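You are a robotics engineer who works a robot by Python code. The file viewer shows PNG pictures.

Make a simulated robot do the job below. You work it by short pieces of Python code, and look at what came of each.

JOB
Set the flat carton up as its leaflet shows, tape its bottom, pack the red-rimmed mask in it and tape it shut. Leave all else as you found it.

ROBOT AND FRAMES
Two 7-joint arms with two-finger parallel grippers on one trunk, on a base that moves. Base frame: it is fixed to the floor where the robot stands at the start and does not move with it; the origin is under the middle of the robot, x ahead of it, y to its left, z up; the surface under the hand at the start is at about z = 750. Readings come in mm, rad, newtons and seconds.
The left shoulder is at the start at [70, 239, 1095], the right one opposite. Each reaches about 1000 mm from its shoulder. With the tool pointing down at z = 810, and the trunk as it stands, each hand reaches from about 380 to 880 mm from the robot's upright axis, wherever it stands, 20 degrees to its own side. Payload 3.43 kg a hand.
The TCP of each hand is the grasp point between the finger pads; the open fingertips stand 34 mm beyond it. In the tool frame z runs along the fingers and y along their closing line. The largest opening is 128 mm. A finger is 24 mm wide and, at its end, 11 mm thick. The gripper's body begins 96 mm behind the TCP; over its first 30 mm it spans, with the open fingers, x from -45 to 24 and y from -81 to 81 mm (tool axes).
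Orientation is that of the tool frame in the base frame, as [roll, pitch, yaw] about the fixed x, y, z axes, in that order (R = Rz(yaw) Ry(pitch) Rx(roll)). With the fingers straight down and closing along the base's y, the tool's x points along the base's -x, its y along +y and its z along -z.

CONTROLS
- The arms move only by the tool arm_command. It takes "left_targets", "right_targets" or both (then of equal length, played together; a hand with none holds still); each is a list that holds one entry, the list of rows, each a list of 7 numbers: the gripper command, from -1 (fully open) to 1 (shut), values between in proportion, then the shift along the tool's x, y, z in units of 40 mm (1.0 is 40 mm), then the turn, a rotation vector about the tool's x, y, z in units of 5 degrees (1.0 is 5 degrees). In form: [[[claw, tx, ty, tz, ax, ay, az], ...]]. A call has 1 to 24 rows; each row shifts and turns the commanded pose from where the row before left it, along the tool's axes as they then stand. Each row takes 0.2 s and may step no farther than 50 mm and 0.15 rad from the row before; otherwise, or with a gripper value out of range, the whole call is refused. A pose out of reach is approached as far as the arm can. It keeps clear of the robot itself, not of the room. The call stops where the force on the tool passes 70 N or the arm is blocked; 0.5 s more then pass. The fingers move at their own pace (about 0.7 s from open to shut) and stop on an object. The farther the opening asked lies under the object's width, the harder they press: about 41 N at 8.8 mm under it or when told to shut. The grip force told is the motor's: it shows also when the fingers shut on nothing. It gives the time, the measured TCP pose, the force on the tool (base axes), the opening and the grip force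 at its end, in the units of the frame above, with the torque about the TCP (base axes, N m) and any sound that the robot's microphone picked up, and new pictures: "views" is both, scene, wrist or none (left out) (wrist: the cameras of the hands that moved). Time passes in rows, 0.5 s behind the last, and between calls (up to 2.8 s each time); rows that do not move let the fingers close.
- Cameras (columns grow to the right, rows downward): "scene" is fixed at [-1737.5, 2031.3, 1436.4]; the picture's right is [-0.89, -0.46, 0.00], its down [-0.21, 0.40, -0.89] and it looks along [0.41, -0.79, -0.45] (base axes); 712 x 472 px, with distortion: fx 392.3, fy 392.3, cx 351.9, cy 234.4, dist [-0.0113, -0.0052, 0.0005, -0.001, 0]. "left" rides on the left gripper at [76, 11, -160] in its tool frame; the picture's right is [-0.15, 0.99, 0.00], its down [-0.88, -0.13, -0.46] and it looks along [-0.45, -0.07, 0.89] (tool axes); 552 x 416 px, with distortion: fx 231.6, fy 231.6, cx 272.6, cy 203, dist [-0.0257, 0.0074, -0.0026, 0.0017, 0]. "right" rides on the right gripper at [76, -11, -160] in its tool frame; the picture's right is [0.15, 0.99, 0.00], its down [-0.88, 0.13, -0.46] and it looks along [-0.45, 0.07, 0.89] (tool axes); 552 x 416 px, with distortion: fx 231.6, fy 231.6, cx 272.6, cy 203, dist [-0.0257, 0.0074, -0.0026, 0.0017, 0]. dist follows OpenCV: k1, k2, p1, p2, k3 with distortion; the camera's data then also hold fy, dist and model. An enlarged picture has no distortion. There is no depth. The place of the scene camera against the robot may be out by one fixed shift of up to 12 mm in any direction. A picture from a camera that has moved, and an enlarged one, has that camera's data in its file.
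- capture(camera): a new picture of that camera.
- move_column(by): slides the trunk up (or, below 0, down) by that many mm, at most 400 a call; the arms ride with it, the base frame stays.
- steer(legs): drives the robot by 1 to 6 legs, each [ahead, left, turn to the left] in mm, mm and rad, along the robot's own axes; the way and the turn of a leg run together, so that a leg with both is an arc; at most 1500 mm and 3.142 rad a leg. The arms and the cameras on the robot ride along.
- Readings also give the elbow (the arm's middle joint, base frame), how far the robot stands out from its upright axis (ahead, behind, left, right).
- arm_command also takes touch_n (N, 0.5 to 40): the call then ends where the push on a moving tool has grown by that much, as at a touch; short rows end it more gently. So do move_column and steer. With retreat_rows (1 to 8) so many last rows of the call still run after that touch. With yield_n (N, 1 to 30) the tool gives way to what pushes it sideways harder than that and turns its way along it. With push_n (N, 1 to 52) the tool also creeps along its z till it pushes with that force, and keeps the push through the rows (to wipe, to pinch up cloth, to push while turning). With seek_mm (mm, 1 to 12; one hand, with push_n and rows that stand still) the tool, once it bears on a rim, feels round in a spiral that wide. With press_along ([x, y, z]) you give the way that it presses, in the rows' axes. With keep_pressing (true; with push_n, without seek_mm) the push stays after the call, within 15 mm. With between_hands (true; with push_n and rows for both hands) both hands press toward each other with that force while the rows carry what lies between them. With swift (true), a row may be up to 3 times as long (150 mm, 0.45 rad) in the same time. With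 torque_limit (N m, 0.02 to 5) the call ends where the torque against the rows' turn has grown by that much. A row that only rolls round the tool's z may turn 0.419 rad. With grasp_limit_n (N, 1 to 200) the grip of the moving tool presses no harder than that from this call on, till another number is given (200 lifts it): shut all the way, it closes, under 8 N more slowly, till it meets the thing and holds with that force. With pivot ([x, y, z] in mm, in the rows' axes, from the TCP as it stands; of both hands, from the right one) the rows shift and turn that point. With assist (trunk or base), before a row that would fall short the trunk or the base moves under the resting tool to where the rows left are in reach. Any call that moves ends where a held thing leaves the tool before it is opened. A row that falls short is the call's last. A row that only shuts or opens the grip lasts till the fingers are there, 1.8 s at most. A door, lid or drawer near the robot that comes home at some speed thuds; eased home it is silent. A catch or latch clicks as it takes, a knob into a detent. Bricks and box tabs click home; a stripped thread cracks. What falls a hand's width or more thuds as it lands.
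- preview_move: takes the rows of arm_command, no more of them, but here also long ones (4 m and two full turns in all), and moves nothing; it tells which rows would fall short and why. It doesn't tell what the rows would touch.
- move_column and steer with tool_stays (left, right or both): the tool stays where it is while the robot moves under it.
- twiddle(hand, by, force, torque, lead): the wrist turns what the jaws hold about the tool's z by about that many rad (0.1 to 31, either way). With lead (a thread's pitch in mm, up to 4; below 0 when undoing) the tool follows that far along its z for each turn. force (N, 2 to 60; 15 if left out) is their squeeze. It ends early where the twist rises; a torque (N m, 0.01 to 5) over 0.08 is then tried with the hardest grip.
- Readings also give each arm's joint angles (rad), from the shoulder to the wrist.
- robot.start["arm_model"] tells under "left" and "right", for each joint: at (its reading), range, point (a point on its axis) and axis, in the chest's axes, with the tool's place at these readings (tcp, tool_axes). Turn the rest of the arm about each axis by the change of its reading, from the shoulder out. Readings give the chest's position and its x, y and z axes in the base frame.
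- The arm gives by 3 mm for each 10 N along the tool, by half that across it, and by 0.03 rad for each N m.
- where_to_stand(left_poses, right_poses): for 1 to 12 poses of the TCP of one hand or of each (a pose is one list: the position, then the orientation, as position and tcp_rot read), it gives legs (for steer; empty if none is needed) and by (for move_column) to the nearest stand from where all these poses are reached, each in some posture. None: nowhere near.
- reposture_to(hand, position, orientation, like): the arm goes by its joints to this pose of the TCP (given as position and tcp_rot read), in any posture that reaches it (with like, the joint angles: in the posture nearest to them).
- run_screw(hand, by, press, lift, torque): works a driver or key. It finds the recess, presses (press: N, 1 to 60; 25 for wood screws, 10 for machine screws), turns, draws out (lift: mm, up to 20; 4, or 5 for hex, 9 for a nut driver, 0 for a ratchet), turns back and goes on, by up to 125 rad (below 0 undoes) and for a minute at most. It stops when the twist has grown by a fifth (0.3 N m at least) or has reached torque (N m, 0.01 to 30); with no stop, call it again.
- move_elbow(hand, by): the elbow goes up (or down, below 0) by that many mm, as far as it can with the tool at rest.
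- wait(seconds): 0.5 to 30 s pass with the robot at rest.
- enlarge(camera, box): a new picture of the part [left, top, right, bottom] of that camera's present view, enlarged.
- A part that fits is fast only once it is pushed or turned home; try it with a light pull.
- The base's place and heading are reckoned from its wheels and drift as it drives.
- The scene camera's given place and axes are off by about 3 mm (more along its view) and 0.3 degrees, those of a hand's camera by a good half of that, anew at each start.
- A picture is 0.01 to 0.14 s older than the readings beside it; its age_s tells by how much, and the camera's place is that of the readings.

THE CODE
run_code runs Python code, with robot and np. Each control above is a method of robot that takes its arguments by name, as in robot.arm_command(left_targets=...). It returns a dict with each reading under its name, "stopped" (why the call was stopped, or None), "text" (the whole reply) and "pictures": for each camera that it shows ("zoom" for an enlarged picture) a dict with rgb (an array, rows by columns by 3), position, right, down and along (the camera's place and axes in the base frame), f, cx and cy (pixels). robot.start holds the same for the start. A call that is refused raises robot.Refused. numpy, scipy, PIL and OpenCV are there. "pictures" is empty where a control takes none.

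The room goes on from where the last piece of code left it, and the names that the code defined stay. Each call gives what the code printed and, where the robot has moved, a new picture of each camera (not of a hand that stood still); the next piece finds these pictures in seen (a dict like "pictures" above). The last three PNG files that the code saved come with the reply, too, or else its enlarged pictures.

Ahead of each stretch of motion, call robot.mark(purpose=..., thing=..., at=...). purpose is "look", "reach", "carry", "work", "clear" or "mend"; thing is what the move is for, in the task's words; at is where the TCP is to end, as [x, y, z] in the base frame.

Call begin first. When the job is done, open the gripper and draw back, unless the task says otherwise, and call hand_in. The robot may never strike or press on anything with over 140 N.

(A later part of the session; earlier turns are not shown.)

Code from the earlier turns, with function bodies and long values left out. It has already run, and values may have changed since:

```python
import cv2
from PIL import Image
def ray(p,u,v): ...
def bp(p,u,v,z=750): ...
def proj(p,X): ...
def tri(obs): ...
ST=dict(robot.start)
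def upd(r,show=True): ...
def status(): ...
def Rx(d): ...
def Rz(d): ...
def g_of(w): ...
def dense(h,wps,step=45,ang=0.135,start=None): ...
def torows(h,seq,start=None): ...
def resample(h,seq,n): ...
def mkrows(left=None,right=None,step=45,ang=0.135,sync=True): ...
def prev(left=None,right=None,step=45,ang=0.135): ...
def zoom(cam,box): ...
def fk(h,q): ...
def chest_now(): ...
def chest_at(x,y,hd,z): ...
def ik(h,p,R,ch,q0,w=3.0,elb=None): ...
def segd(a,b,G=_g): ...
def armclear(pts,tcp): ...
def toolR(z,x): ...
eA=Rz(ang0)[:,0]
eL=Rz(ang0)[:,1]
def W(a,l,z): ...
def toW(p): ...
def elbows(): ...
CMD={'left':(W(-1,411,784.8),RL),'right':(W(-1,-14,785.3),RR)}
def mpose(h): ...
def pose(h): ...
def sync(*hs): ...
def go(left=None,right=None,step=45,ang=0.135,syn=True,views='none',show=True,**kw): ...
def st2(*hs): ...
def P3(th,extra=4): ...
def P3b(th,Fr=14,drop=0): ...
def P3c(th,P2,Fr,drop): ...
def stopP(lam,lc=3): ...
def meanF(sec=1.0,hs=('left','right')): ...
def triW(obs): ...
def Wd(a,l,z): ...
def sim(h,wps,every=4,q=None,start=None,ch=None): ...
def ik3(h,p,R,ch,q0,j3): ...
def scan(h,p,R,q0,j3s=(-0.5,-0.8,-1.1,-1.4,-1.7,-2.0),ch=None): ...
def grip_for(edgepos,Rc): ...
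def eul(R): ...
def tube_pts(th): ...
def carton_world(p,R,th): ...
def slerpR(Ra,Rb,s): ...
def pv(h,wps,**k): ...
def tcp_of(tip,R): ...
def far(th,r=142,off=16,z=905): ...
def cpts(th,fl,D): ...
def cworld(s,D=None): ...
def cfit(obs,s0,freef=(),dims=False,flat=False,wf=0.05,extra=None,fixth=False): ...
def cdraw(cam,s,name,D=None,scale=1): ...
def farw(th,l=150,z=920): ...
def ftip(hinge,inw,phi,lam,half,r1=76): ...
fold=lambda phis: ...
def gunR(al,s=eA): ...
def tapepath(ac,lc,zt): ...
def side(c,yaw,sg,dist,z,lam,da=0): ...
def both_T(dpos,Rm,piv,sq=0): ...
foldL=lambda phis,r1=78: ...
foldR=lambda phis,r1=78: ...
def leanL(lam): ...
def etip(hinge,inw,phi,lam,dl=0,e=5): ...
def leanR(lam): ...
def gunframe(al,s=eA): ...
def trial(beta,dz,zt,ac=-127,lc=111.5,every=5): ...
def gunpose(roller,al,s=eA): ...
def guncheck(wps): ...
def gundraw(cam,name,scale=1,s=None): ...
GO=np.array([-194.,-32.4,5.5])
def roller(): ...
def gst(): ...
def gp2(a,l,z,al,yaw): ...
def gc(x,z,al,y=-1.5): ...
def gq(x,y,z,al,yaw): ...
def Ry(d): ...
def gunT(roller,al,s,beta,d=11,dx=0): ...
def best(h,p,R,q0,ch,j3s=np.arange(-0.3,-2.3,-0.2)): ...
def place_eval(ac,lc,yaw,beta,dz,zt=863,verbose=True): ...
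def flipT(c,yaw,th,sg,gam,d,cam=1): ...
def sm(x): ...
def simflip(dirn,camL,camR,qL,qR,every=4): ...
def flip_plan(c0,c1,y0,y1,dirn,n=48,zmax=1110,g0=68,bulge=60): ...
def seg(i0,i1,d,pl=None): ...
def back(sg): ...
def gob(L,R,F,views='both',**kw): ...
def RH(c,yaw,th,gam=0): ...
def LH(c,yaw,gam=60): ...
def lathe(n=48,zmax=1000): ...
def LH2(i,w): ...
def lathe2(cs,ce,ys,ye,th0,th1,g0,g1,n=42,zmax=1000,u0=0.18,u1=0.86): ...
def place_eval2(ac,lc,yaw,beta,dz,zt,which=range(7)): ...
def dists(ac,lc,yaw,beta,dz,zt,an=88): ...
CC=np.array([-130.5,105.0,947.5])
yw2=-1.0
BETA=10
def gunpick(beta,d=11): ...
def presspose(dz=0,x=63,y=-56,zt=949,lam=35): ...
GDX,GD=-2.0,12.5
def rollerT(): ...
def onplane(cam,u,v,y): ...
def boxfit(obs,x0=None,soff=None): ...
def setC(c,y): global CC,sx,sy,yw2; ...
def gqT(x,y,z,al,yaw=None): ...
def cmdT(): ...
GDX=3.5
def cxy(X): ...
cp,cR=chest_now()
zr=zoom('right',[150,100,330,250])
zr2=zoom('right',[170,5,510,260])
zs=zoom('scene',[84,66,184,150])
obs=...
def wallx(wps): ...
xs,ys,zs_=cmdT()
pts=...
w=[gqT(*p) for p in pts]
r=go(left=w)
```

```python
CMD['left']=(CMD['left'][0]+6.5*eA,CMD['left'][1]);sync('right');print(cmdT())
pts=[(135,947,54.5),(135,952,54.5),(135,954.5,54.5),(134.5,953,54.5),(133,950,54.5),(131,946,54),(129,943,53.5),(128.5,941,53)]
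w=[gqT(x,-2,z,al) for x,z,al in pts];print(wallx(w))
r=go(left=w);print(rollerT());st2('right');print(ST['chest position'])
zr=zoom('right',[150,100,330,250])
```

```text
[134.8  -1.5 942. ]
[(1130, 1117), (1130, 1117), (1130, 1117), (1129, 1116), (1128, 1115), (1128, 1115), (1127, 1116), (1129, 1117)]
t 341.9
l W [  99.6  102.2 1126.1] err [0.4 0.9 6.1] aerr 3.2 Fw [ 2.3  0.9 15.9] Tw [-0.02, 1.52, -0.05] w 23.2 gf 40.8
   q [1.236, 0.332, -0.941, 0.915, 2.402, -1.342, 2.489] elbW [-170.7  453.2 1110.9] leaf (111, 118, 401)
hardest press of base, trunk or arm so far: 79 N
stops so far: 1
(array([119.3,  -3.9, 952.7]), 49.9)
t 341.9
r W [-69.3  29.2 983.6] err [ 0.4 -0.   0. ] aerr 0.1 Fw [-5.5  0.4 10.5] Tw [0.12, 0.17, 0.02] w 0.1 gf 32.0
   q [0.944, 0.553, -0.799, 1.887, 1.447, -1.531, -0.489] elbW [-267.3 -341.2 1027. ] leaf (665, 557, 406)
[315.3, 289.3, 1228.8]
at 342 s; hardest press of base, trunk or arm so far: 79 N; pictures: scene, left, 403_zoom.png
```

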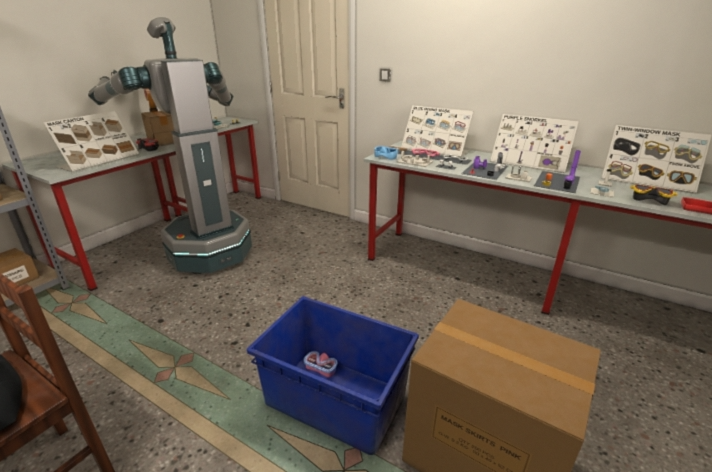

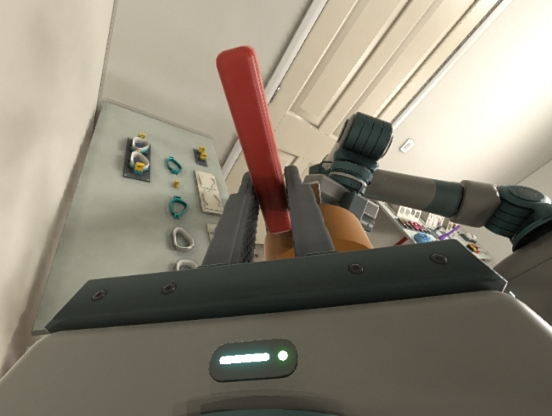

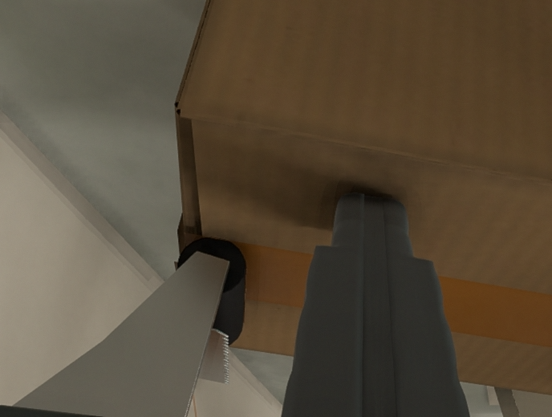

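```python
pts=[(129,947,53),(130,953,53),(132,957,53),(135,957.5,53),(138,956.5,53),(139,954.5,53),(139,952.5,53)]
w=[gqT(x,-2,z,al) for x,z,al in pts];print(wallx(w))
r=go(left=w);print(rollerT());st2('right')
zr=zoom('right',[150,100,330,250])
```

```text
[(1129, 1118), (1130, 1119), (1132, 1120), (1135, 1123), (1137, 1126), (1138, 1127), (1138, 1127)]
t 344.5
l W [ 110.6  104.5 1127.5] err [ 0.9  4.  -4. ] aerr 0.2 Fw [ 0.2  0.3 -4. ] Tw [0.01, -0.25, 0.01] w 22.1 gf 40.8
   q [1.258, 0.311, -0.934, 0.859, 2.379, -1.37, 2.438] elbW [-165.   443.1 1119.8] leaf (119, 127, 413)
hardest press of base, trunk or arm so far: 79 N
stops so far: 1
(array([139.1,   1.9, 948.8]), 52.8)
t 344.5
r W [-69.5  28.8 983.8] err [ 0.3 -0.4  0.2] aerr 0.2 Fw [-4.7  0.3 11.8] Tw [0.1, 0.13, 0.03] w 0.1 gf 31.2
   q [0.946, 0.553, -0.799, 1.89, 1.445, -1.531, -0.487] elbW [-267.3 -341.2 1027. ] leaf (665, 558, 407)
at 345 s; hardest press of base, trunk or arm so far: 79 N; pictures: scene, left, 406_zoom.png
```

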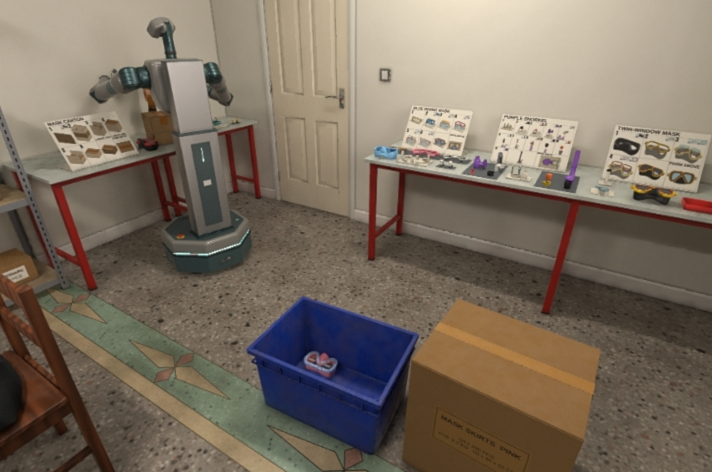

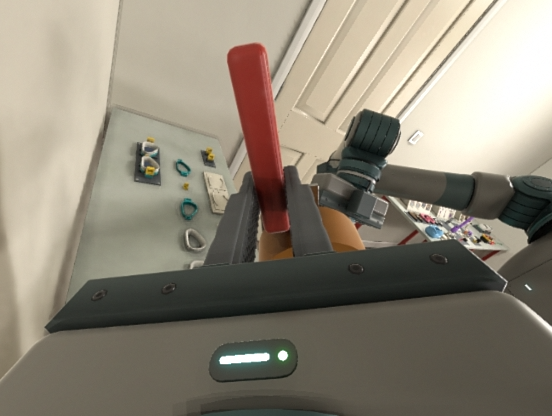

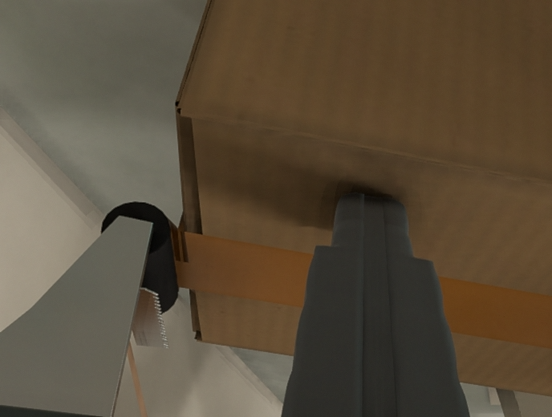

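```python
sync('left','right');print(cmdT())
w=[gqT(135,-1,945,53),gqT(131,-1.5,942,53),gqT(128,-1.5,941,53)]
pr,Rr=CMD['right'];pr=pr-[0,0,0]
D=Wd(-30,-3,0)
T=[0.1,0.28,0.5,0.72,0.9,1.0]
wl=w+[(w[-1][0]+D*t,w[-1][1]) for t in T];wr=[(pr,Rr)]*3+[(pr+D*t,Rr) for t in T]
robot.mark(purpose="mend",thing="carton (draw it 30 mm from the room's wall)",at=[float(x) for x in wl[-1][0]])
r=go(left=wl,right=wr);print(rollerT())
zr=zoom('right',[150,100,330,250]); zr2=zoom('right',[170,5,510,260])
```

```text
[139.1   1.9 948.8]
t 346.7
l W [  70.3   99.1 1119.8] err [ 1.6  0.3 -0.2] aerr 0.8 Fw [ 2.1 -0.3 -4. ] Tw [0.04, -0.79, 0.03] w 22.1 gf 40.6
   q [1.175, 0.401, -0.927, 1.134, 2.353, -1.239, 2.52] elbW [-188.6  482.7 1090.2] leaf (92, 99, 373)
r W [-96.6  26.5 982.8] err [ 2.9  0.7 -1. ] aerr 0.6 Fw [ 0.8  0.3 10.6] Tw [0.13, -0.06, -0.01] w 0.1 gf 32.3
   q [0.915, 0.588, -0.792, 1.993, 1.438, -1.522, -0.426] elbW [-280.3 -353.1 1021.7] leaf (667, 552, 399)
heard: rip
hardest press of base, trunk or arm so far: 79 N
stops so far: 1
(array([102.2,  -6.9, 939.6]), 53.8)
at 347 s; hardest press of base, trunk or arm so far: 79 N; pictures: scene, right, left, 409_zoom.png, 410_zoom.png
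```

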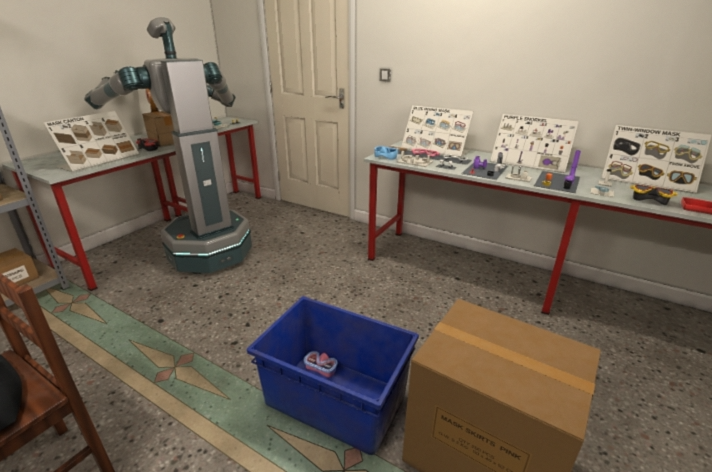

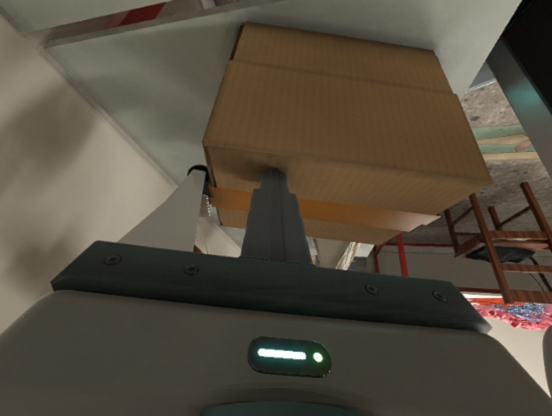

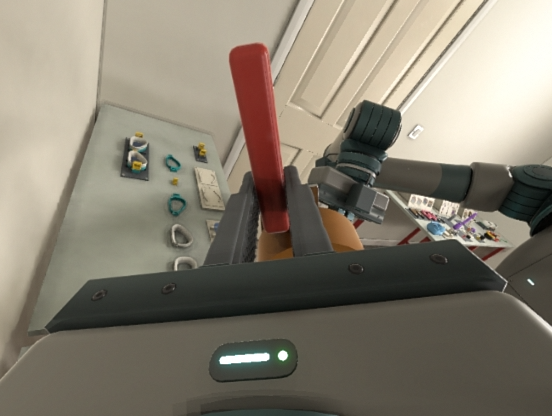

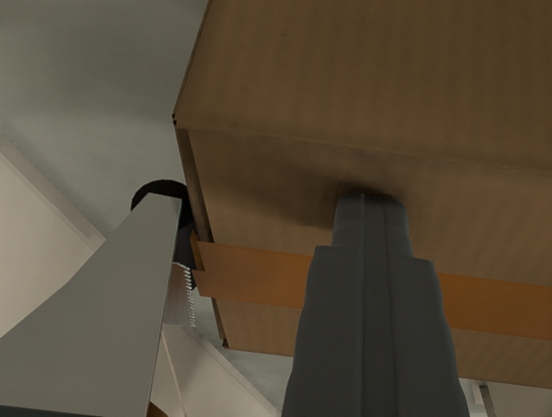

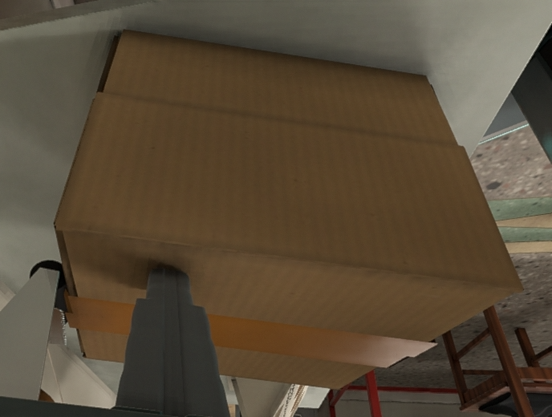

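```python
obs=[(zr2,(117,-86,0),(123,31)),(zr2,(-117,-86,0),(427,75)),(zr2,(120.5,-87,86),(96,93)),(zr2,(-120.5,-87,86),(465,147)),(zr2,(120.5,-87,197),(54,227)),(zr2,(-120.5,-87,197),(523,289)),(zr2,(-117,85,200),(331,389)),(zr2,(117,85,200),(83,357))]
x=boxfit(obs)
setC((x[0]+3,x[1]-1),x[5]+0.2);print(CC,yw2,cmdT(),rollerT())
print('roller',cxy(bp(zr,162,207,940)),'tape',cxy(bp(zr,213,242,949)),cxy(bp(zr,213,295,949)))
```

```text
[-156.1  102.4  751.    -0.4    0.3   -0.7] [4.8, 2.0, 1.9, 3.9, 1.9, 4.2, 6.1, 3.5]
[-153.1  101.4  947.5] -0.5233825916273416 [127.1  -4.3 941. ] (array([131. ,  -4.6, 939.6]), 53.8)
roller [132.9 -24.6 940. ] tape [112.6 -19.4 949. ] [117.7  27.2 949. ]
at 347 s; hardest press of base, trunk or arm so far: 79 N; pictures: none, as the robot has not moved
```

```python
pts=[(126.5,941,50,-3.2),(126,940,46.5,-1.9),(125.5,937,43.5,-0.6)]+[(125.3,z,42.5,-0.6) for z in(931,924,917,910,903,896,889,882)]
cor=[gqT(x,-1,z,al,yw) for x,z,al,yw in pts]
pull=[gqT(x,-1,z,al) for x,z,al in[(133,881,45),(140,877,48),(148,872,51),(156,867,54),(164,862,56.5),(170,858,58)]]
print(wallx(cor+pull))
q=sim('left',cor+pull,every=3)
```

```text
[(1106, 1099), (1113, 1111), (1118, 1121), (1121, 1125), (1121, 1125), (1121, 1125), (1121, 1125), (1121, 1125), (1121, 1125), (1121, 1125), (1121, 1125), (1120, 1122), (1117, 1116), (1115, 1111), (1112, 1106), (1110, 1102), (1111, 1101)]
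0 [  77.4  103.7 1114.8] [1.18, 0.39, -0.93, 1.08, 2.37, -1.26, 2.55] 0.0 0.0 elbW [-185.3  476.9 1092.1] wr [ 116.6  334.3 1146.1] (92, 99, 375)
3 [  97.7  108.2 1089.8] [1.17, 0.36, -0.94, 0.96, 2.39, -1.27, 2.59] 0.0 0.0 elbW [-182.9  464.5 1087.6] wr [ 130.3  340.3 1117.4] (88, 95, 379)
6 [  97.7  108.2 1068.8] [1.15, 0.35, -0.94, 0.94, 2.39, -1.28, 2.56] 0.0 0.0 elbW [-185.3  460.8 1078.4] wr [ 130.3  340.3 1096.4] (79, 86, 374)
9 [  97.7  108.2 1047.8] [1.12, 0.34, -0.95, 0.91, 2.39, -1.29, 2.52] 0.0 0.0 elbW [-187.4  456.2 1069.7] wr [ 130.3  340.3 1075.4] (70, 77, 370)
12 [  96.5  108.4 1047.1] [1.12, 0.35, -0.94, 0.94, 2.36, -1.27, 2.44] 0.0 0.0 elbW [-190.   460.6 1066.9] wr [ 126.   340.6 1077.4] (67, 75, 366)
15 [  94.2  108.4 1046.4] [1.1, 0.37, -0.92, 0.99, 2.33, -1.24, 2.33] 0.0 0.0 elbW [-194.2  467.2 1062.1] wr [ 118.9  340.7 1080.5] (63, 70, 359)
16 [  95.3  108.4 1044.5] [1.1, 0.37, -0.92, 0.99, 2.32, -1.24, 2.31] 0.0 0.0 elbW [-194.3  466.5 1061.3] wr [ 119.2  340.6 1079.1] (62, 69, 360)
at 347 s; hardest press of base, trunk or arm so far: 79 N; pictures: none, as the robot has not moved
```

```python
robot.mark(purpose="work",thing="tape on the bottom of the carton (elbow clear of the leaflet)",at=[float(x) for x in mpose('left')[0]])
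r=upd(robot.move_column(by=90,tool_stays='both'),False);print([l for l in r['text'].split('\n') if not l.startswith(('left','right','clock','chest axes'))]);st2();print(rollerT())
q=sim('left',cor+pull,every=4)
```

```text
['trunk travel left (down, up): [-799.0, 141.0]', 'robot x, y, heading: [307.8, 285.9, -0.38]', 'stands out: [805.0, 299.0, 459.0, 544.0]', 'chest position: [319.4, 288.0, 1319.5]', 'hardest press of base, trunk or arm so far: 79 N', 'stops so far: 1']
t 349.0
l W [  70.2   98.6 1119.7] err [ 1.4 -0.2 -0.3] aerr 0.5 Fw [ 1.7  0.9 -4.9] Tw [0.05, -0.73, -0.01] w 22.1 gf 41.5
   q [1.077, 0.374, -0.956, 1.04, 2.358, -1.258, 2.354] elbW [-199.7  469.5 1143.1] leaf (136, 136, 374)
r W [-97.7  26.5 984.8] err [1.8 0.7 1. ] aerr 0.5 Fw [ 2.6  0.5 11.1] Tw [0.15, -0.07, 0.02] w 0.1 gf 31.5
   q [0.77, 0.595, -0.84, 1.934, 1.328, -1.408, -0.553] elbW [-314.1 -359.7 1070.9] leaf (698, 552, 398)
(array([130.1,  -4.8, 939.9]), 53.6)
0 [  77.4  103.7 1114.8] [1.08, 0.36, -0.96, 0.98, 2.38, -1.28, 2.38] 0.0 0.0 elbW [-195.5  464.8 1144.1] wr [ 116.5  334.3 1146.1] (137, 137, 375)
4 [  97.7  108.2 1082.8] [1.08, 0.31, -0.97, 0.81, 2.4, -1.32, 2.4] 0.0 0.0 elbW [-190.7  442.8 1140.7] wr [ 130.2  340.3 1110.4] (133, 133, 377)
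8 [  97.7  108.2 1054.8] [1.06, 0.28, -0.97, 0.74, 2.4, -1.35, 2.34] 0.0 0.0 elbW [-191.8  430.9 1132.5] wr [ 130.2  340.3 1082.4] (124, 124, 371)
12 [  96.5  108.4 1047.1] [1.05, 0.29, -0.96, 0.76, 2.38, -1.33, 2.25] 0.0 0.0 elbW [-195.2  434.  1127.2] wr [ 126.   340.6 1077.5] (118, 118, 366)
16 [  95.3  108.4 1044.5] [1.02, 0.31, -0.94, 0.82, 2.34, -1.28, 2.11] 0.0 0.0 elbW [-200.7  442.5 1120.9] wr [ 119.1  340.6 1079.2] (111, 111, 359)
at 349 s; hardest press of base, trunk or arm so far: 79 N; pictures: scene
```

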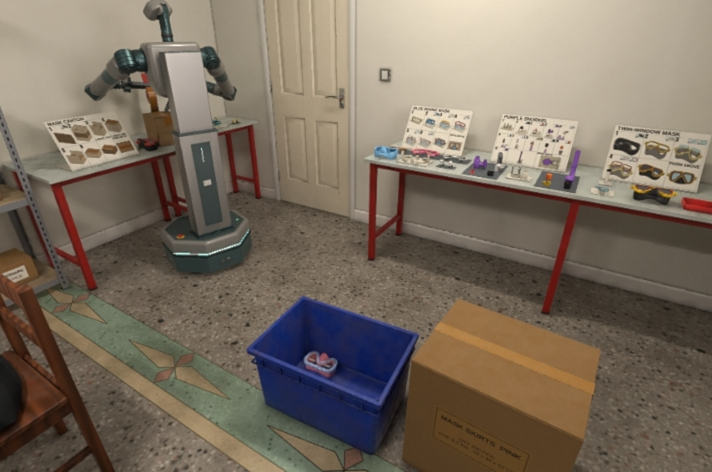

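```python
pts=[(125.5,941,50,-3.2),(124.5,940,46.5,-1.9),(123.5,937,43.5,-0.6)]+[(123,z,42.5,-0.6) for z in(931,924,917,910,903,896,889,882)]
cor=[gqT(x,-1,z,al,yw) for x,z,al,yw in pts]
robot.mark(purpose="work",thing="tape on the bottom of the carton (down the far wall)",at=[float(x) for x in cor[-1][0]])
r=go(left=cor);print(rollerT());st2('right')
zr=zoom('right',[150,40,330,250])
```

```text
t 351.7
l W [  97.6  109.  1042. ] err [2.3 0.7 1.2] aerr 1.3 Fw [ 4.7 -0.1 -4. ] Tw [-0.0, -0.96, 0.09] w 22.1 gf 41.2
   q [1.042, 0.279, -0.946, 0.74, 2.374, -1.347, 2.313] elbW [-199.5  427.3 1128.1] leaf (116, 116, 366)
heard: rip
hardest press of base, trunk or arm so far: 79 N
stops so far: 1
(array([128.9,  -0.8, 880.4]), 43.8)
t 351.7
r W [-98.5  26.6 983.3] err [ 1.   0.8 -0.5] aerr 0.3 Fw [-0.7  0.4 12.1] Tw [0.12, 0.03, -0.01] w 0.1 gf 31.5
   q [0.771, 0.593, -0.84, 1.932, 1.332, -1.41, -0.553] elbW [-311.5 -355.7 1070.4] leaf (698, 552, 398)
at 352 s; hardest press of base, trunk or arm so far: 79 N; pictures: scene, left, 415_zoom.png
```

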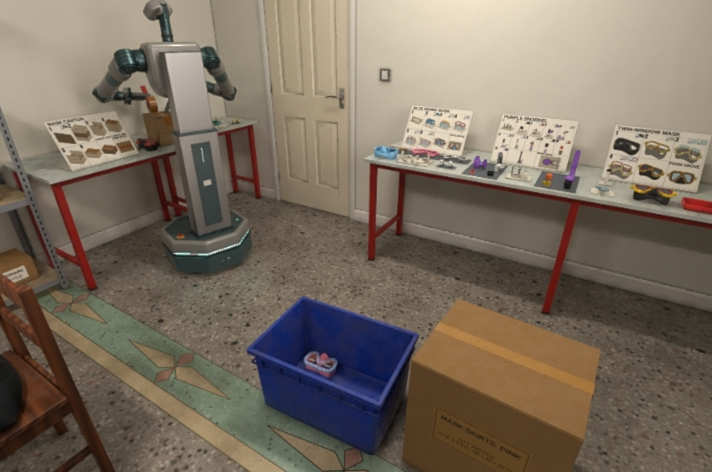

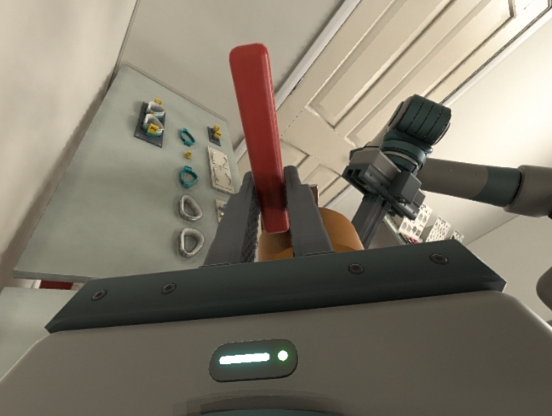

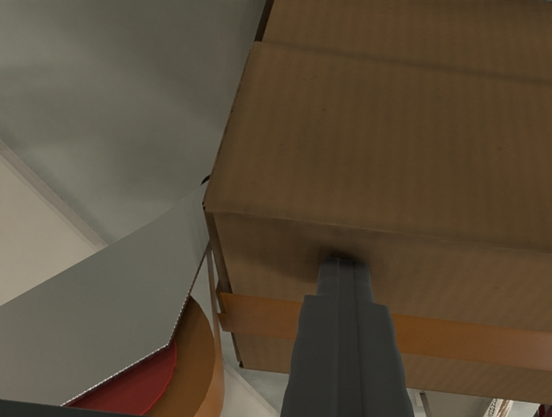

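```python
pull=[gqT(x,-1,z,al) for x,z,al in[(130,881,44.5),(137,877,47.5),(145,872,51),(153,867,54),(160,863,56.5),(166,859,58)]]
robot.mark(purpose="work",thing="tape (cut it)",at=[float(x) for x in pull[-1][0]])
r=go(left=pull);print(rollerT());st2('right')
zr=zoom('right',[120,40,330,250])
```

```text
t 353.4
l W [  90.7  107.4 1045.8] err [-0.6 -1.1  0.3] aerr 0.4 Fw [ 0.7 -0.3 -3.9] Tw [0.05, -0.26, 0.04] w 22.1 gf 40.7
   q [1.005, 0.319, -0.913, 0.874, 2.307, -1.265, 2.154] elbW [-209.   451.  1113.6] leaf (105, 105, 353)
hardest press of base, trunk or arm so far: 79 N
stops so far: 1
(array([164. ,  -1.7, 859.9]), 57.6)
t 353.4
r W [-98.4  26.5 983.3] err [ 1.1  0.7 -0.5] aerr 0.3 Fw [ 0.5  1.  11.2] Tw [0.13, 0.0, 0.0] w 0.1 gf 32.1
   q [0.771, 0.593, -0.84, 1.93, 1.332, -1.41, -0.553] elbW [-314.8 -358.9 1071.8] leaf (698, 551, 398)
at 353 s; hardest press of base, trunk or arm so far: 79 N; pictures: scene, left, 418_zoom.png
```

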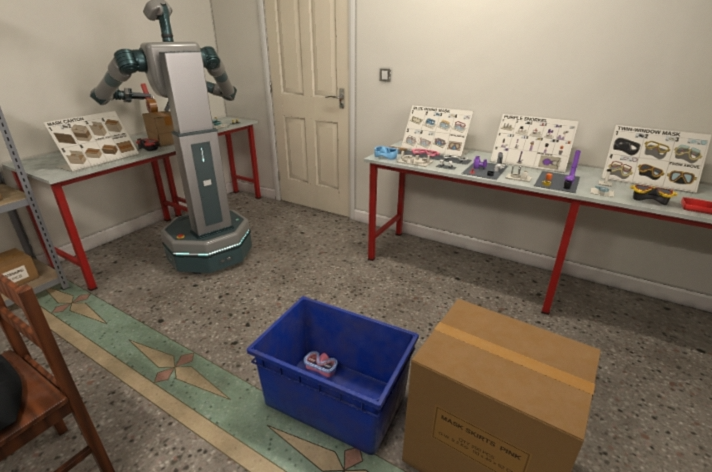

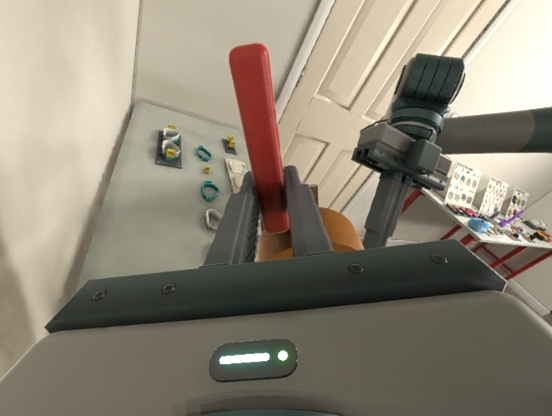

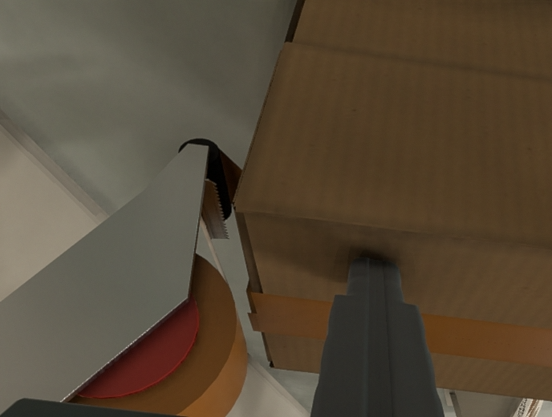

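```python
pull2=[gqT(x,-1,z,al) for x,z,al in[(173,859,60),(180,859,62),(187,859,64)]];print(wallx(pull2))
r=go(left=pull2);print(rollerT());st2('right')
zr=zoom('right',[100,40,330,250])
```

```text
[(1106, 1094), (1105, 1092), (1104, 1089)]
t 354.5
l W [  92.1  109.1 1052.4] err [-0.3  0.6 -0.3] aerr 0.4 Fw [-0.6  0.5 -4.2] Tw [0.02, -0.2, -0.02] w 22.1 gf 41.2
   q [1.014, 0.342, -0.932, 0.922, 2.311, -1.227, 2.075] elbW [-208.8  456.8 1116.3] leaf (108, 108, 352)
hardest press of base, trunk or arm so far: 79 N
stops so far: 1
(array([185.8,   0.5, 859. ]), 63.7)
t 354.5
r W [-98.5  26.6 983.3] err [ 1.   0.8 -0.5] aerr 0.2 Fw [-0.7  0.5 11.2] Tw [0.13, -0.01, -0.01] w 0.1 gf 31.4
   q [0.773, 0.593, -0.84, 1.932, 1.333, -1.412, -0.552] elbW [-314.8 -358.9 1071.8] leaf (699, 552, 398)
at 355 s; hardest press of base, trunk or arm so far: 79 N; pictures: scene, left, 421_zoom.png
```

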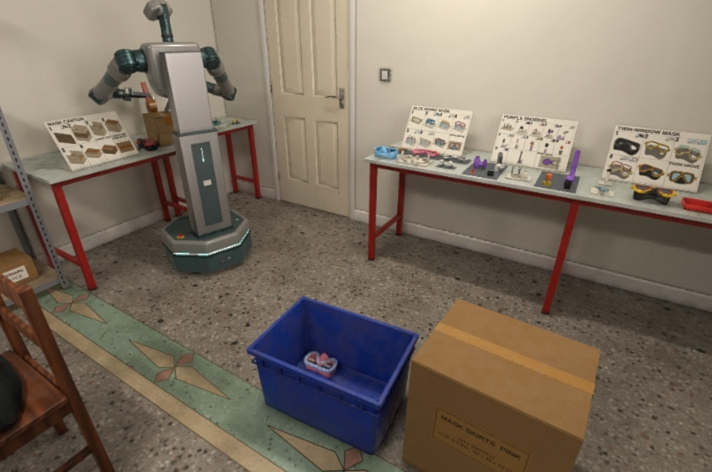

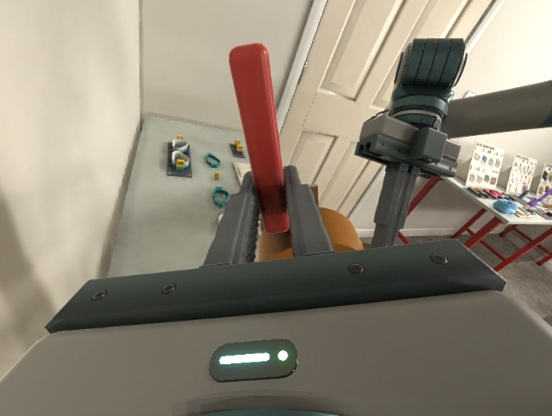

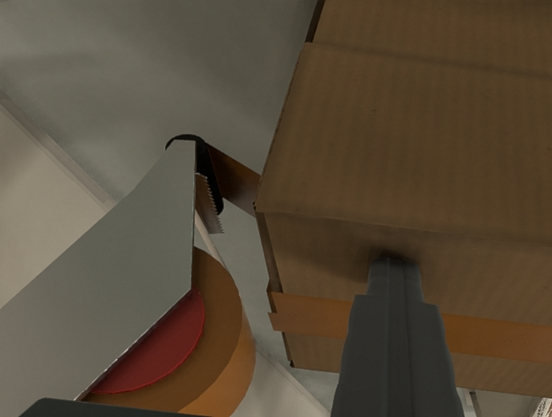

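```python
zr=zoom('right',[130,120,260,255])
im=np.ascontiguousarray(zr['rgb']).copy()
p,R=mpose('left');R0=R@Ry(BETA);rc=p+R[:,2]*GD-R0@np.array([GDX,0,7.5])+R0@GO;t=np.linspace(0,2*np.pi,60)
for (cx,cy,rad,col) in[(0,0,12.5,(255,0,255)),(106,61,54,(0,255,0))]:
    for z in(-24,24):
        X=rc+np.stack([cx+rad*np.cos(t),cy+rad*np.sin(t),z+0*t],1)@R0.T
        cv2.polylines(im,[np.round(proj(zr,X)).astype(np.int32)],False,col,1,cv2.LINE_AA)
X=rc+np.array([[11.4,26.3,-26],[11.4,26.3,26]])@R0.T;cv2.polylines(im,[np.round(proj(zr,X)).astype(np.int32)],False,(255,255,0),1)
Image.fromarray(im).resize((1104,834)).save('a.png')
```

```text
at 355 s; hardest press of base, trunk or arm so far: 79 N; pictures: a.png
```

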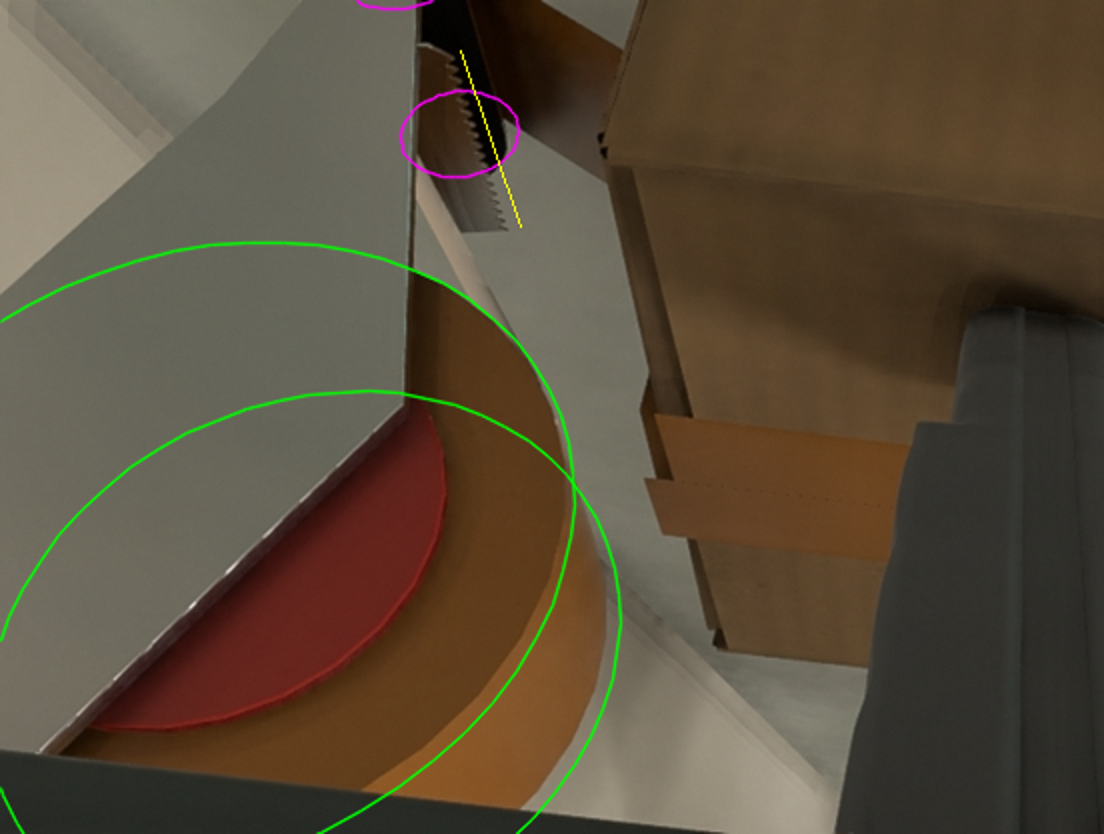

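```python
back=[gqT(x,-1,z,al) for x,z,al in[(172,862,59),(156,868,54),(143,875,49),(134,881,45.5),(128,883,43.5),(123.5,882,42.5),(123,878,42.5),(123,874.5,43)]]
cut=[gqT(123+0.15*(al-43),-1,874.5,al) for al in(46,49,51.5,54)]
robot.mark(purpose="work",thing="tape (cut it with the blade on the far wall)",at=[float(x) for x in cut[-1][0]])
r=go(left=back);print(rollerT())
if not r['bad'] and 'snap' not in r['text']:
    r=go(left=cut);print(rollerT())
st2('right')
zr=zoom('right',[120,40,330,250])
```

```text
t 356.7
l W [  95.9  108.5 1033.3] err [ 1.9  0.1 -1.1] aerr 1.3 Fw [ 4.4 -0.1 -3.7] Tw [0.08, -1.04, 0.07] w 22.1 gf 41.1
   q [1.031, 0.284, -0.948, 0.75, 2.372, -1.333, 2.3] elbW [-201.   435.1 1118.4] leaf (111, 111, 361)
hardest press of base, trunk or arm so far: 79 N
stops so far: 1
(array([128.4,  -1.7, 870.8]), 44.2)
t 358.1
l W [  66.9  108.7 1058. ] err [ 4.  -0.   2.9] aerr 1.4 Fw [11.4  1.9  0.2] Tw [0.11, -1.08, 0.12] w 22.1 gf 41.3
   q [0.974, 0.4, -0.939, 1.065, 2.325, -1.176, 2.264] elbW [-222.5  480.5 1108.9] leaf (98, 98, 332)
hardest press of base, trunk or arm so far: 79 N
stops so far: 1
(array([133.1,  -1.3, 875.3]), 55.4)
t 358.1
r W [-101.    25.7  984.1] err [-1.5 -0.1  0.3] aerr 0.5 Fw [-7.3 -0.2 13. ] Tw [0.13, 0.23, 0.1] w 0.1 gf 31.8
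   q [0.773, 0.593, -0.841, 1.93, 1.34, -1.417, -0.553] elbW [-314.  -358.  1071.3] leaf (698, 552, 398)
at 358 s; hardest press of base, trunk or arm so far: 79 N; pictures: scene, left, 426_zoom.png
```

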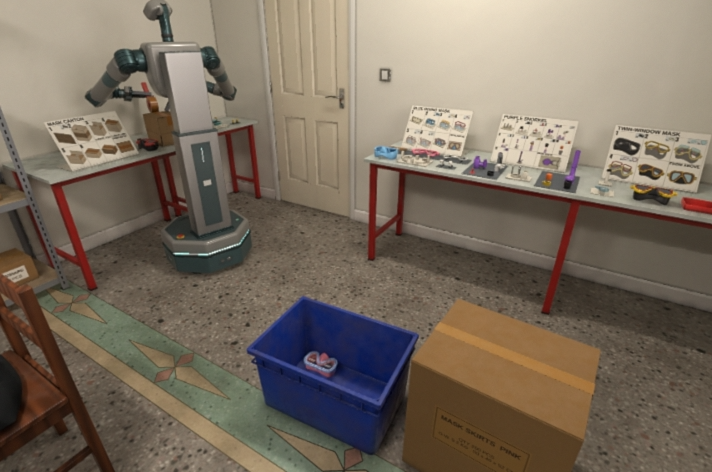

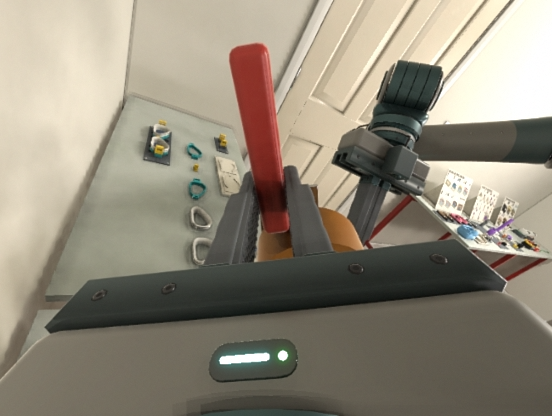

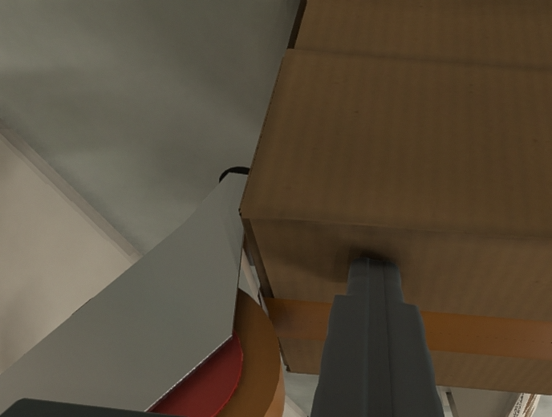

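```python
cut=[gqT(x,-1,z,al) for x,z,al in[(125,877,54),(125,879,54.5),(125,880.5,55.5)]]
r=go(left=cut);print(rollerT());st2('right')
```

```text
t 359.2
l W [  61.1  109.8 1064.1] err [2.7 1.  0.7] aerr 1.7 Fw [ 9.1 -0.1 -1.9] Tw [-0.03, -1.1, 0.26] w 22.1 gf 41.1
   q [0.965, 0.417, -0.935, 1.115, 2.316, -1.148, 2.264] elbW [-225.3  491.8 1108.6] leaf (96, 96, 326)
hardest press of base, trunk or arm so far: 79 N
stops so far: 1
(array([132.9,  -0.7, 878.9]), 57.1)
t 359.2
r W [-101.    25.9  984.1] err [-1.5  0.1  0.3] aerr 0.4 Fw [-6.8 -1.3 12.4] Tw [0.13, 0.21, 0.06] w 0.1 gf 31.9
   q [0.773, 0.593, -0.841, 1.93, 1.34, -1.417, -0.553] elbW [-314.  -358.  1071.3] leaf (698, 552, 398)
at 359 s; hardest press of base, trunk or arm so far: 79 N; pictures: scene, left
```

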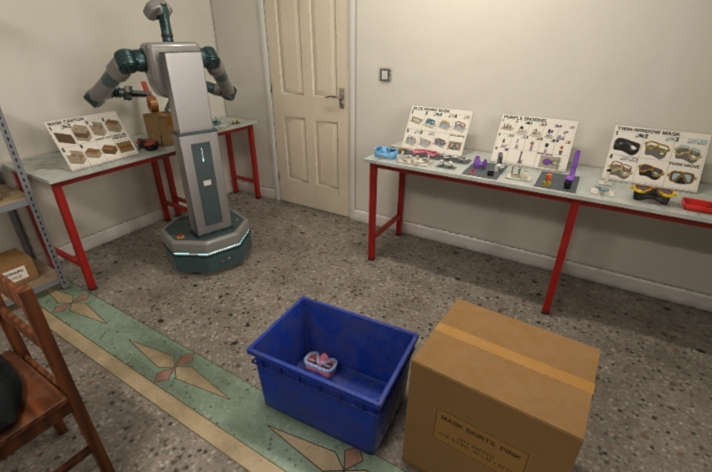

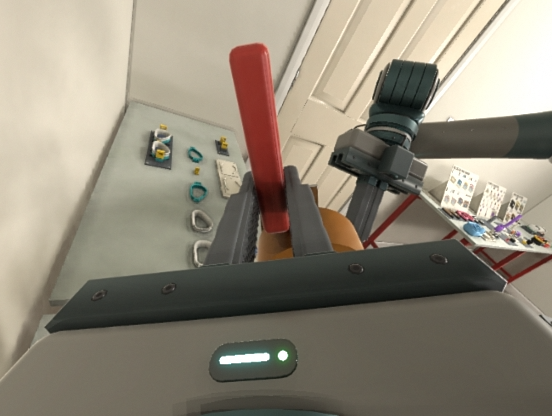

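```python
for zz,als in[(881,(54,52.5,51,49.5,48)),(885,(48,49.5,51,52.5,53.5)),(889,(53.5,52.5,51,49.5,48.5)),(893,(48.5,50,51.5,53,54.5))]:
    r=go(left=[gqT(123,-1,zz,al) for al in als]);print(zz,rollerT())
    if 'snap' in r['text'] or r['bad']: break
st2('right')
```

```text
t 360.6
l W [  78.9  107.6 1050.7] err [-0.6 -1.  -0.4] aerr 0.2 Fw [ 0.   0.8 -3.8] Tw [0.04, -0.3, -0.05] w 22.1 gf 41.4
   q [1.005, 0.346, -0.949, 0.92, 2.358, -1.26, 2.316] elbW [-209.7  458.8 1114.1] leaf (105, 105, 348)
hardest press of base, trunk or arm so far: 79 N
stops so far: 1
881 (array([122.6,  -1.4, 880.5]), 48.1)
t 362.0
l W [  64.8  108.9 1066.1] err [2.  0.2 1.3] aerr 0.4 Fw [ 4.7 -0.1 -1.4] Tw [0.05, -0.55, 0.12] w 22.1 gf 40.4
   q [0.977, 0.398, -0.932, 1.07, 2.328, -1.185, 2.3] elbW [-220.8  480.2 1108.5] leaf (99, 99, 334)
hardest press of base, trunk or arm so far: 79 N
stops so far: 1
885 (array([126.1,  -1.8, 885.8]), 53.8)
t 363.5
l W [  78.1  108.9 1060.2] err [0.  0.4 0.2] aerr 0.5 Fw [-0.3  0.3 -4.3] Tw [0.03, -0.3, 0.01] w 22.1 gf 40.9
   q [1.007, 0.354, -0.941, 0.948, 2.349, -1.255, 2.339] elbW [-211.1  463.6 1116.2] leaf (107, 107, 348)
hardest press of base, trunk or arm so far: 79 N
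stops so far: 1
889 (array([121.9,   0.3, 889.8]), 48.1)
t 365.2
l W [  59.9  108.3 1073.4] err [ 0.3 -0.4 -1. ] aerr 0.2 Fw [ 1.9 -1.3 -3.7] Tw [0.06, -0.53, 0.02] w 22.1 gf 40.9
   q [0.988, 0.421, -0.958, 1.117, 2.347, -1.155, 2.306] elbW [-220.2  487.8 1114.3] leaf (103, 103, 331)
hardest press of base, trunk or arm so far: 79 N
stops so far: 1
893 (array([123.4,  -1.7, 892. ]), 54.6)
t 365.2
r W [-100.    25.6  983.7] err [-0.5 -0.2 -0.1] aerr 0.3 Fw [-5.8 -0.8 12.5] Tw [0.11, 0.16, 0.06] w 0.1 gf 31.5
   q [0.773, 0.593, -0.84, 1.93, 1.339, -1.417, -0.552] elbW [-312.3 -359.5 1068.8] leaf (698, 552, 398)
at 365 s; hardest press of base, trunk or arm so far: 79 N; pictures: scene, left
```

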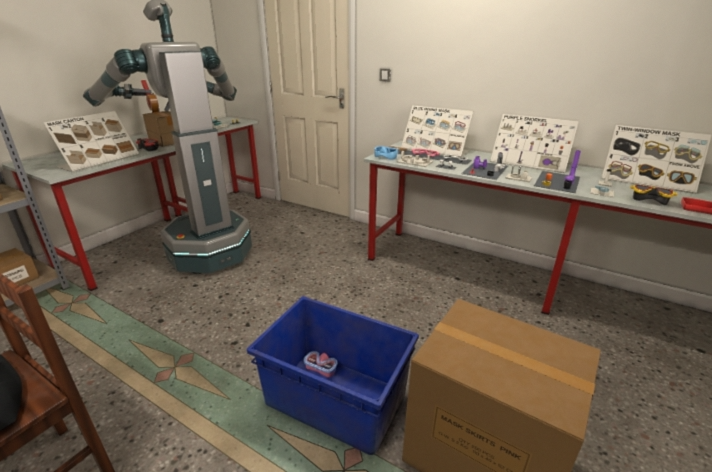

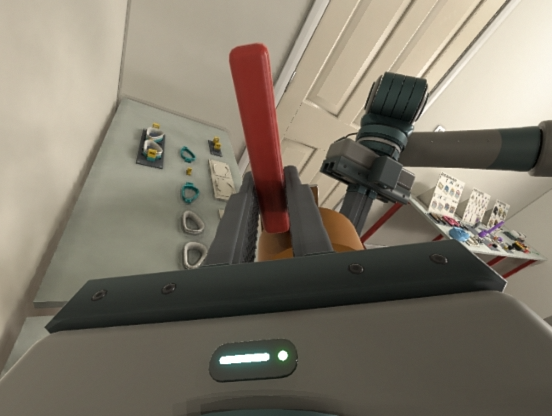

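```python
zr2=zoom('right',[170,5,510,260]); zr=zoom('right',[150,90,270,250])
```

```text
at 365 s; hardest press of base, trunk or arm so far: 79 N; pictures: 435_zoom.png, 436_zoom.png
```

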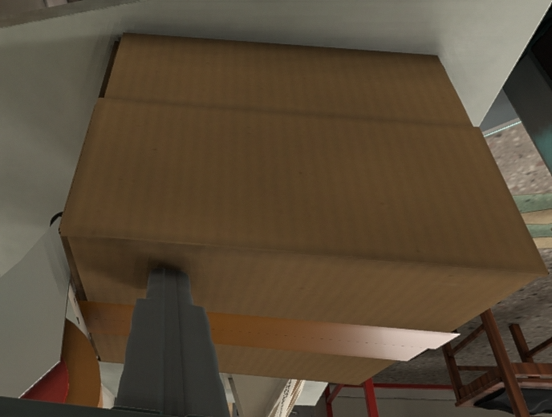

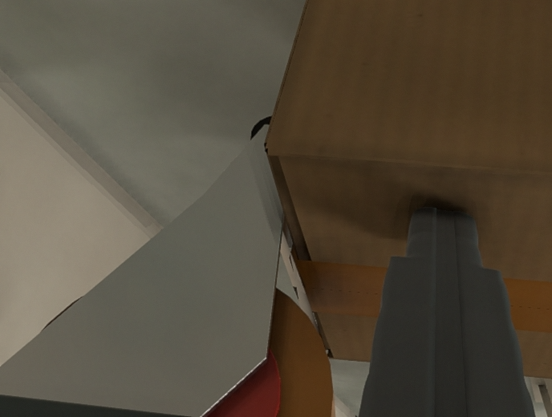

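```python
obs=[(zr2,(117,-86,0),(124,33)),(zr2,(-117,-86,0),(437,55)),(zr2,(120.5,-87,86),(99,97)),(zr2,(-120.5,-87,86),(479,127)),(zr2,(120.5,-87,197),(59,233)),(zr2,(-120.5,-87,197),(549,272)),(zr2,(-117,85,200),(360,386)),(zr2,(117,85,200),(102,360))]
x=boxfit(obs)
for n,uv in dict(cRF=(59,233),cRN=(549,272),cLF=(102,360),cLN=(360,386)).items(): print(n,toW(bp(zr2,*uv,948)))
p,R=mpose('left');R0=R@Ry(BETA);rc=p+R[:,2]*GD-R0@np.array([GDX,0,7.5])+R0@GO
print('gun yaw',np.degrees(np.arctan2(R0[:,2]@eA,-R0[:,2]@eL)),'roll',np.degrees(np.arcsin(R0[2,2])))
for uv in[(268,356),(281,240),(205,415),(251,140)]:
    o,d=ray(zr,*uv);o=R0.T@(o-rc);d=R0.T@d;print(uv,(o+d*(30-o[2])/d[2]).round(1))
```

```text
[-169.5   99.8  749.9    0.1    0.4    3.9] [2.3, 0.5, 1.0, 1.6, 1.9, 2.2, 1.9, 2.5]
cRF [-42.9  21.2 948. ]
cRN [-282.4    1.9  948. ]
cLF [-54.6 193.4 948. ]
cLN [-292.8  183.2  948. ]
gun yaw -0.6473288795893769 roll 0.1473721849436232
(268, 356) [75.8 74.8 30. ]
(281, 240) [41.  43.8 30. ]
(205, 415) [103.   75.3  30. ]
(251, 140) [16.6 -0.1 30. ]
at 365 s; hardest press of base, trunk or arm so far: 79 N; pictures: none, as the robot has not moved
```

```python
setC((x[0]+3,x[1]-1),x[5]+0.2);print(CC,yw2,cmdT(),rollerT())
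xs,ys,zs_=cmdT()
w=[gqT(xs+1,ys+0.3*(-1-ys),887,51,1.3),gqT(xs,ys+0.65*(-1-ys),881,48,3.3),gqT(xs-3,-1,877,46.5,5.2),gqT(128,-1,875.5,46,5.2),gqT(126,-1,875,46,5.2)]
print(wallx(w))
r=go(left=w);print(rollerT());st2('right')
```

```text
[-166.5   98.8  947.5] 4.106858407125472 [136.1  -9.3 893. ] (array([136.5, -10. , 892. ]), 54.6)
[(1087, 1087), (1090, 1096), (1087, 1097), (1084, 1094), (1082, 1092)]
t 366.5
l W [  77.7  126.7 1043.3] err [ 4.5 -0.8  2.2] aerr 0.4 Fw [10.4  0.5  1.8] Tw [0.05, -0.56, 0.05] w 22.1 gf 40.9
   q [0.949, 0.429, -0.948, 1.065, 2.37, -1.119, 2.381] elbW [-228.6  495.  1099.2] leaf (90, 90, 318)
hardest press of base, trunk or arm so far: 79 N
stops so far: 1
(array([131.4,  -2.7, 876.6]), 46.3)
t 366.5
r W [-99.9  25.6 983.7] err [-0.4 -0.2 -0.1] aerr 0.5 Fw [-5.4 -0.6 13.1] Tw [0.1, 0.22, 0.04] w 0.1 gf 31.8
   q [0.773, 0.593, -0.84, 1.93, 1.34, -1.417, -0.552] elbW [-311.8 -357.2 1070.3] leaf (699, 552, 398)
at 366 s; hardest press of base, trunk or arm so far: 79 N; pictures: scene, left
```

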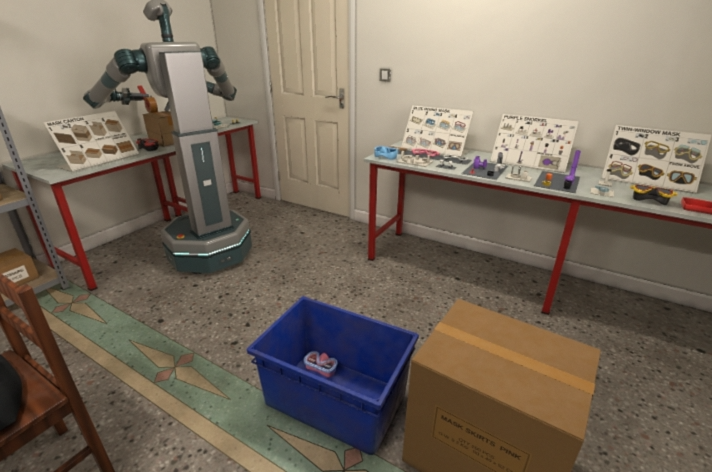

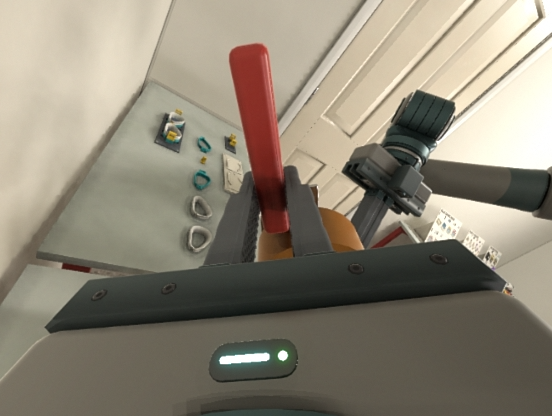

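```python
zr=zoom('right',[160,130,260,250]); zs=zoom('scene',[134,88,174,122])
def gdraw(cam,name,sc=2):
    im=np.ascontiguousarray(cam['rgb']).copy()
    p,R=mpose('left');R0=R@Ry(BETA);rc=p+R[:,2]*GD-R0@np.array([GDX,0,7.5])+R0@GO;t=np.linspace(0,2*np.pi,60)
    for (cx,cy,rad,col) in[(0,0,12.5,(255,0,255)),(106,61,54,(0,255,0))]:
        for z in(-24,24):
            X=rc+np.stack([cx+rad*np.cos(t),cy+rad*np.sin(t),z+0*t],1)@R0.T
            cv2.polylines(im,[np.round(proj(cam,X)).astype(np.int32)],False,col,1,cv2.LINE_AA)
    X=rc+np.array([[11.4,26.3,-26],[11.4,26.3,26]])@R0.T;cv2.polylines(im,[np.round(proj(cam,X)).astype(np.int32)],False,(255,255,0),1)
    Image.fromarray(im).resize((im.shape[1]*sc,im.shape[0]*sc)).save(name)
gdraw(zr,'a.png');Image.fromarray(zs['rgb']).save('b.png')
```

```text
at 366 s; hardest press of base, trunk or arm so far: 79 N; pictures: a.png, b.png
```

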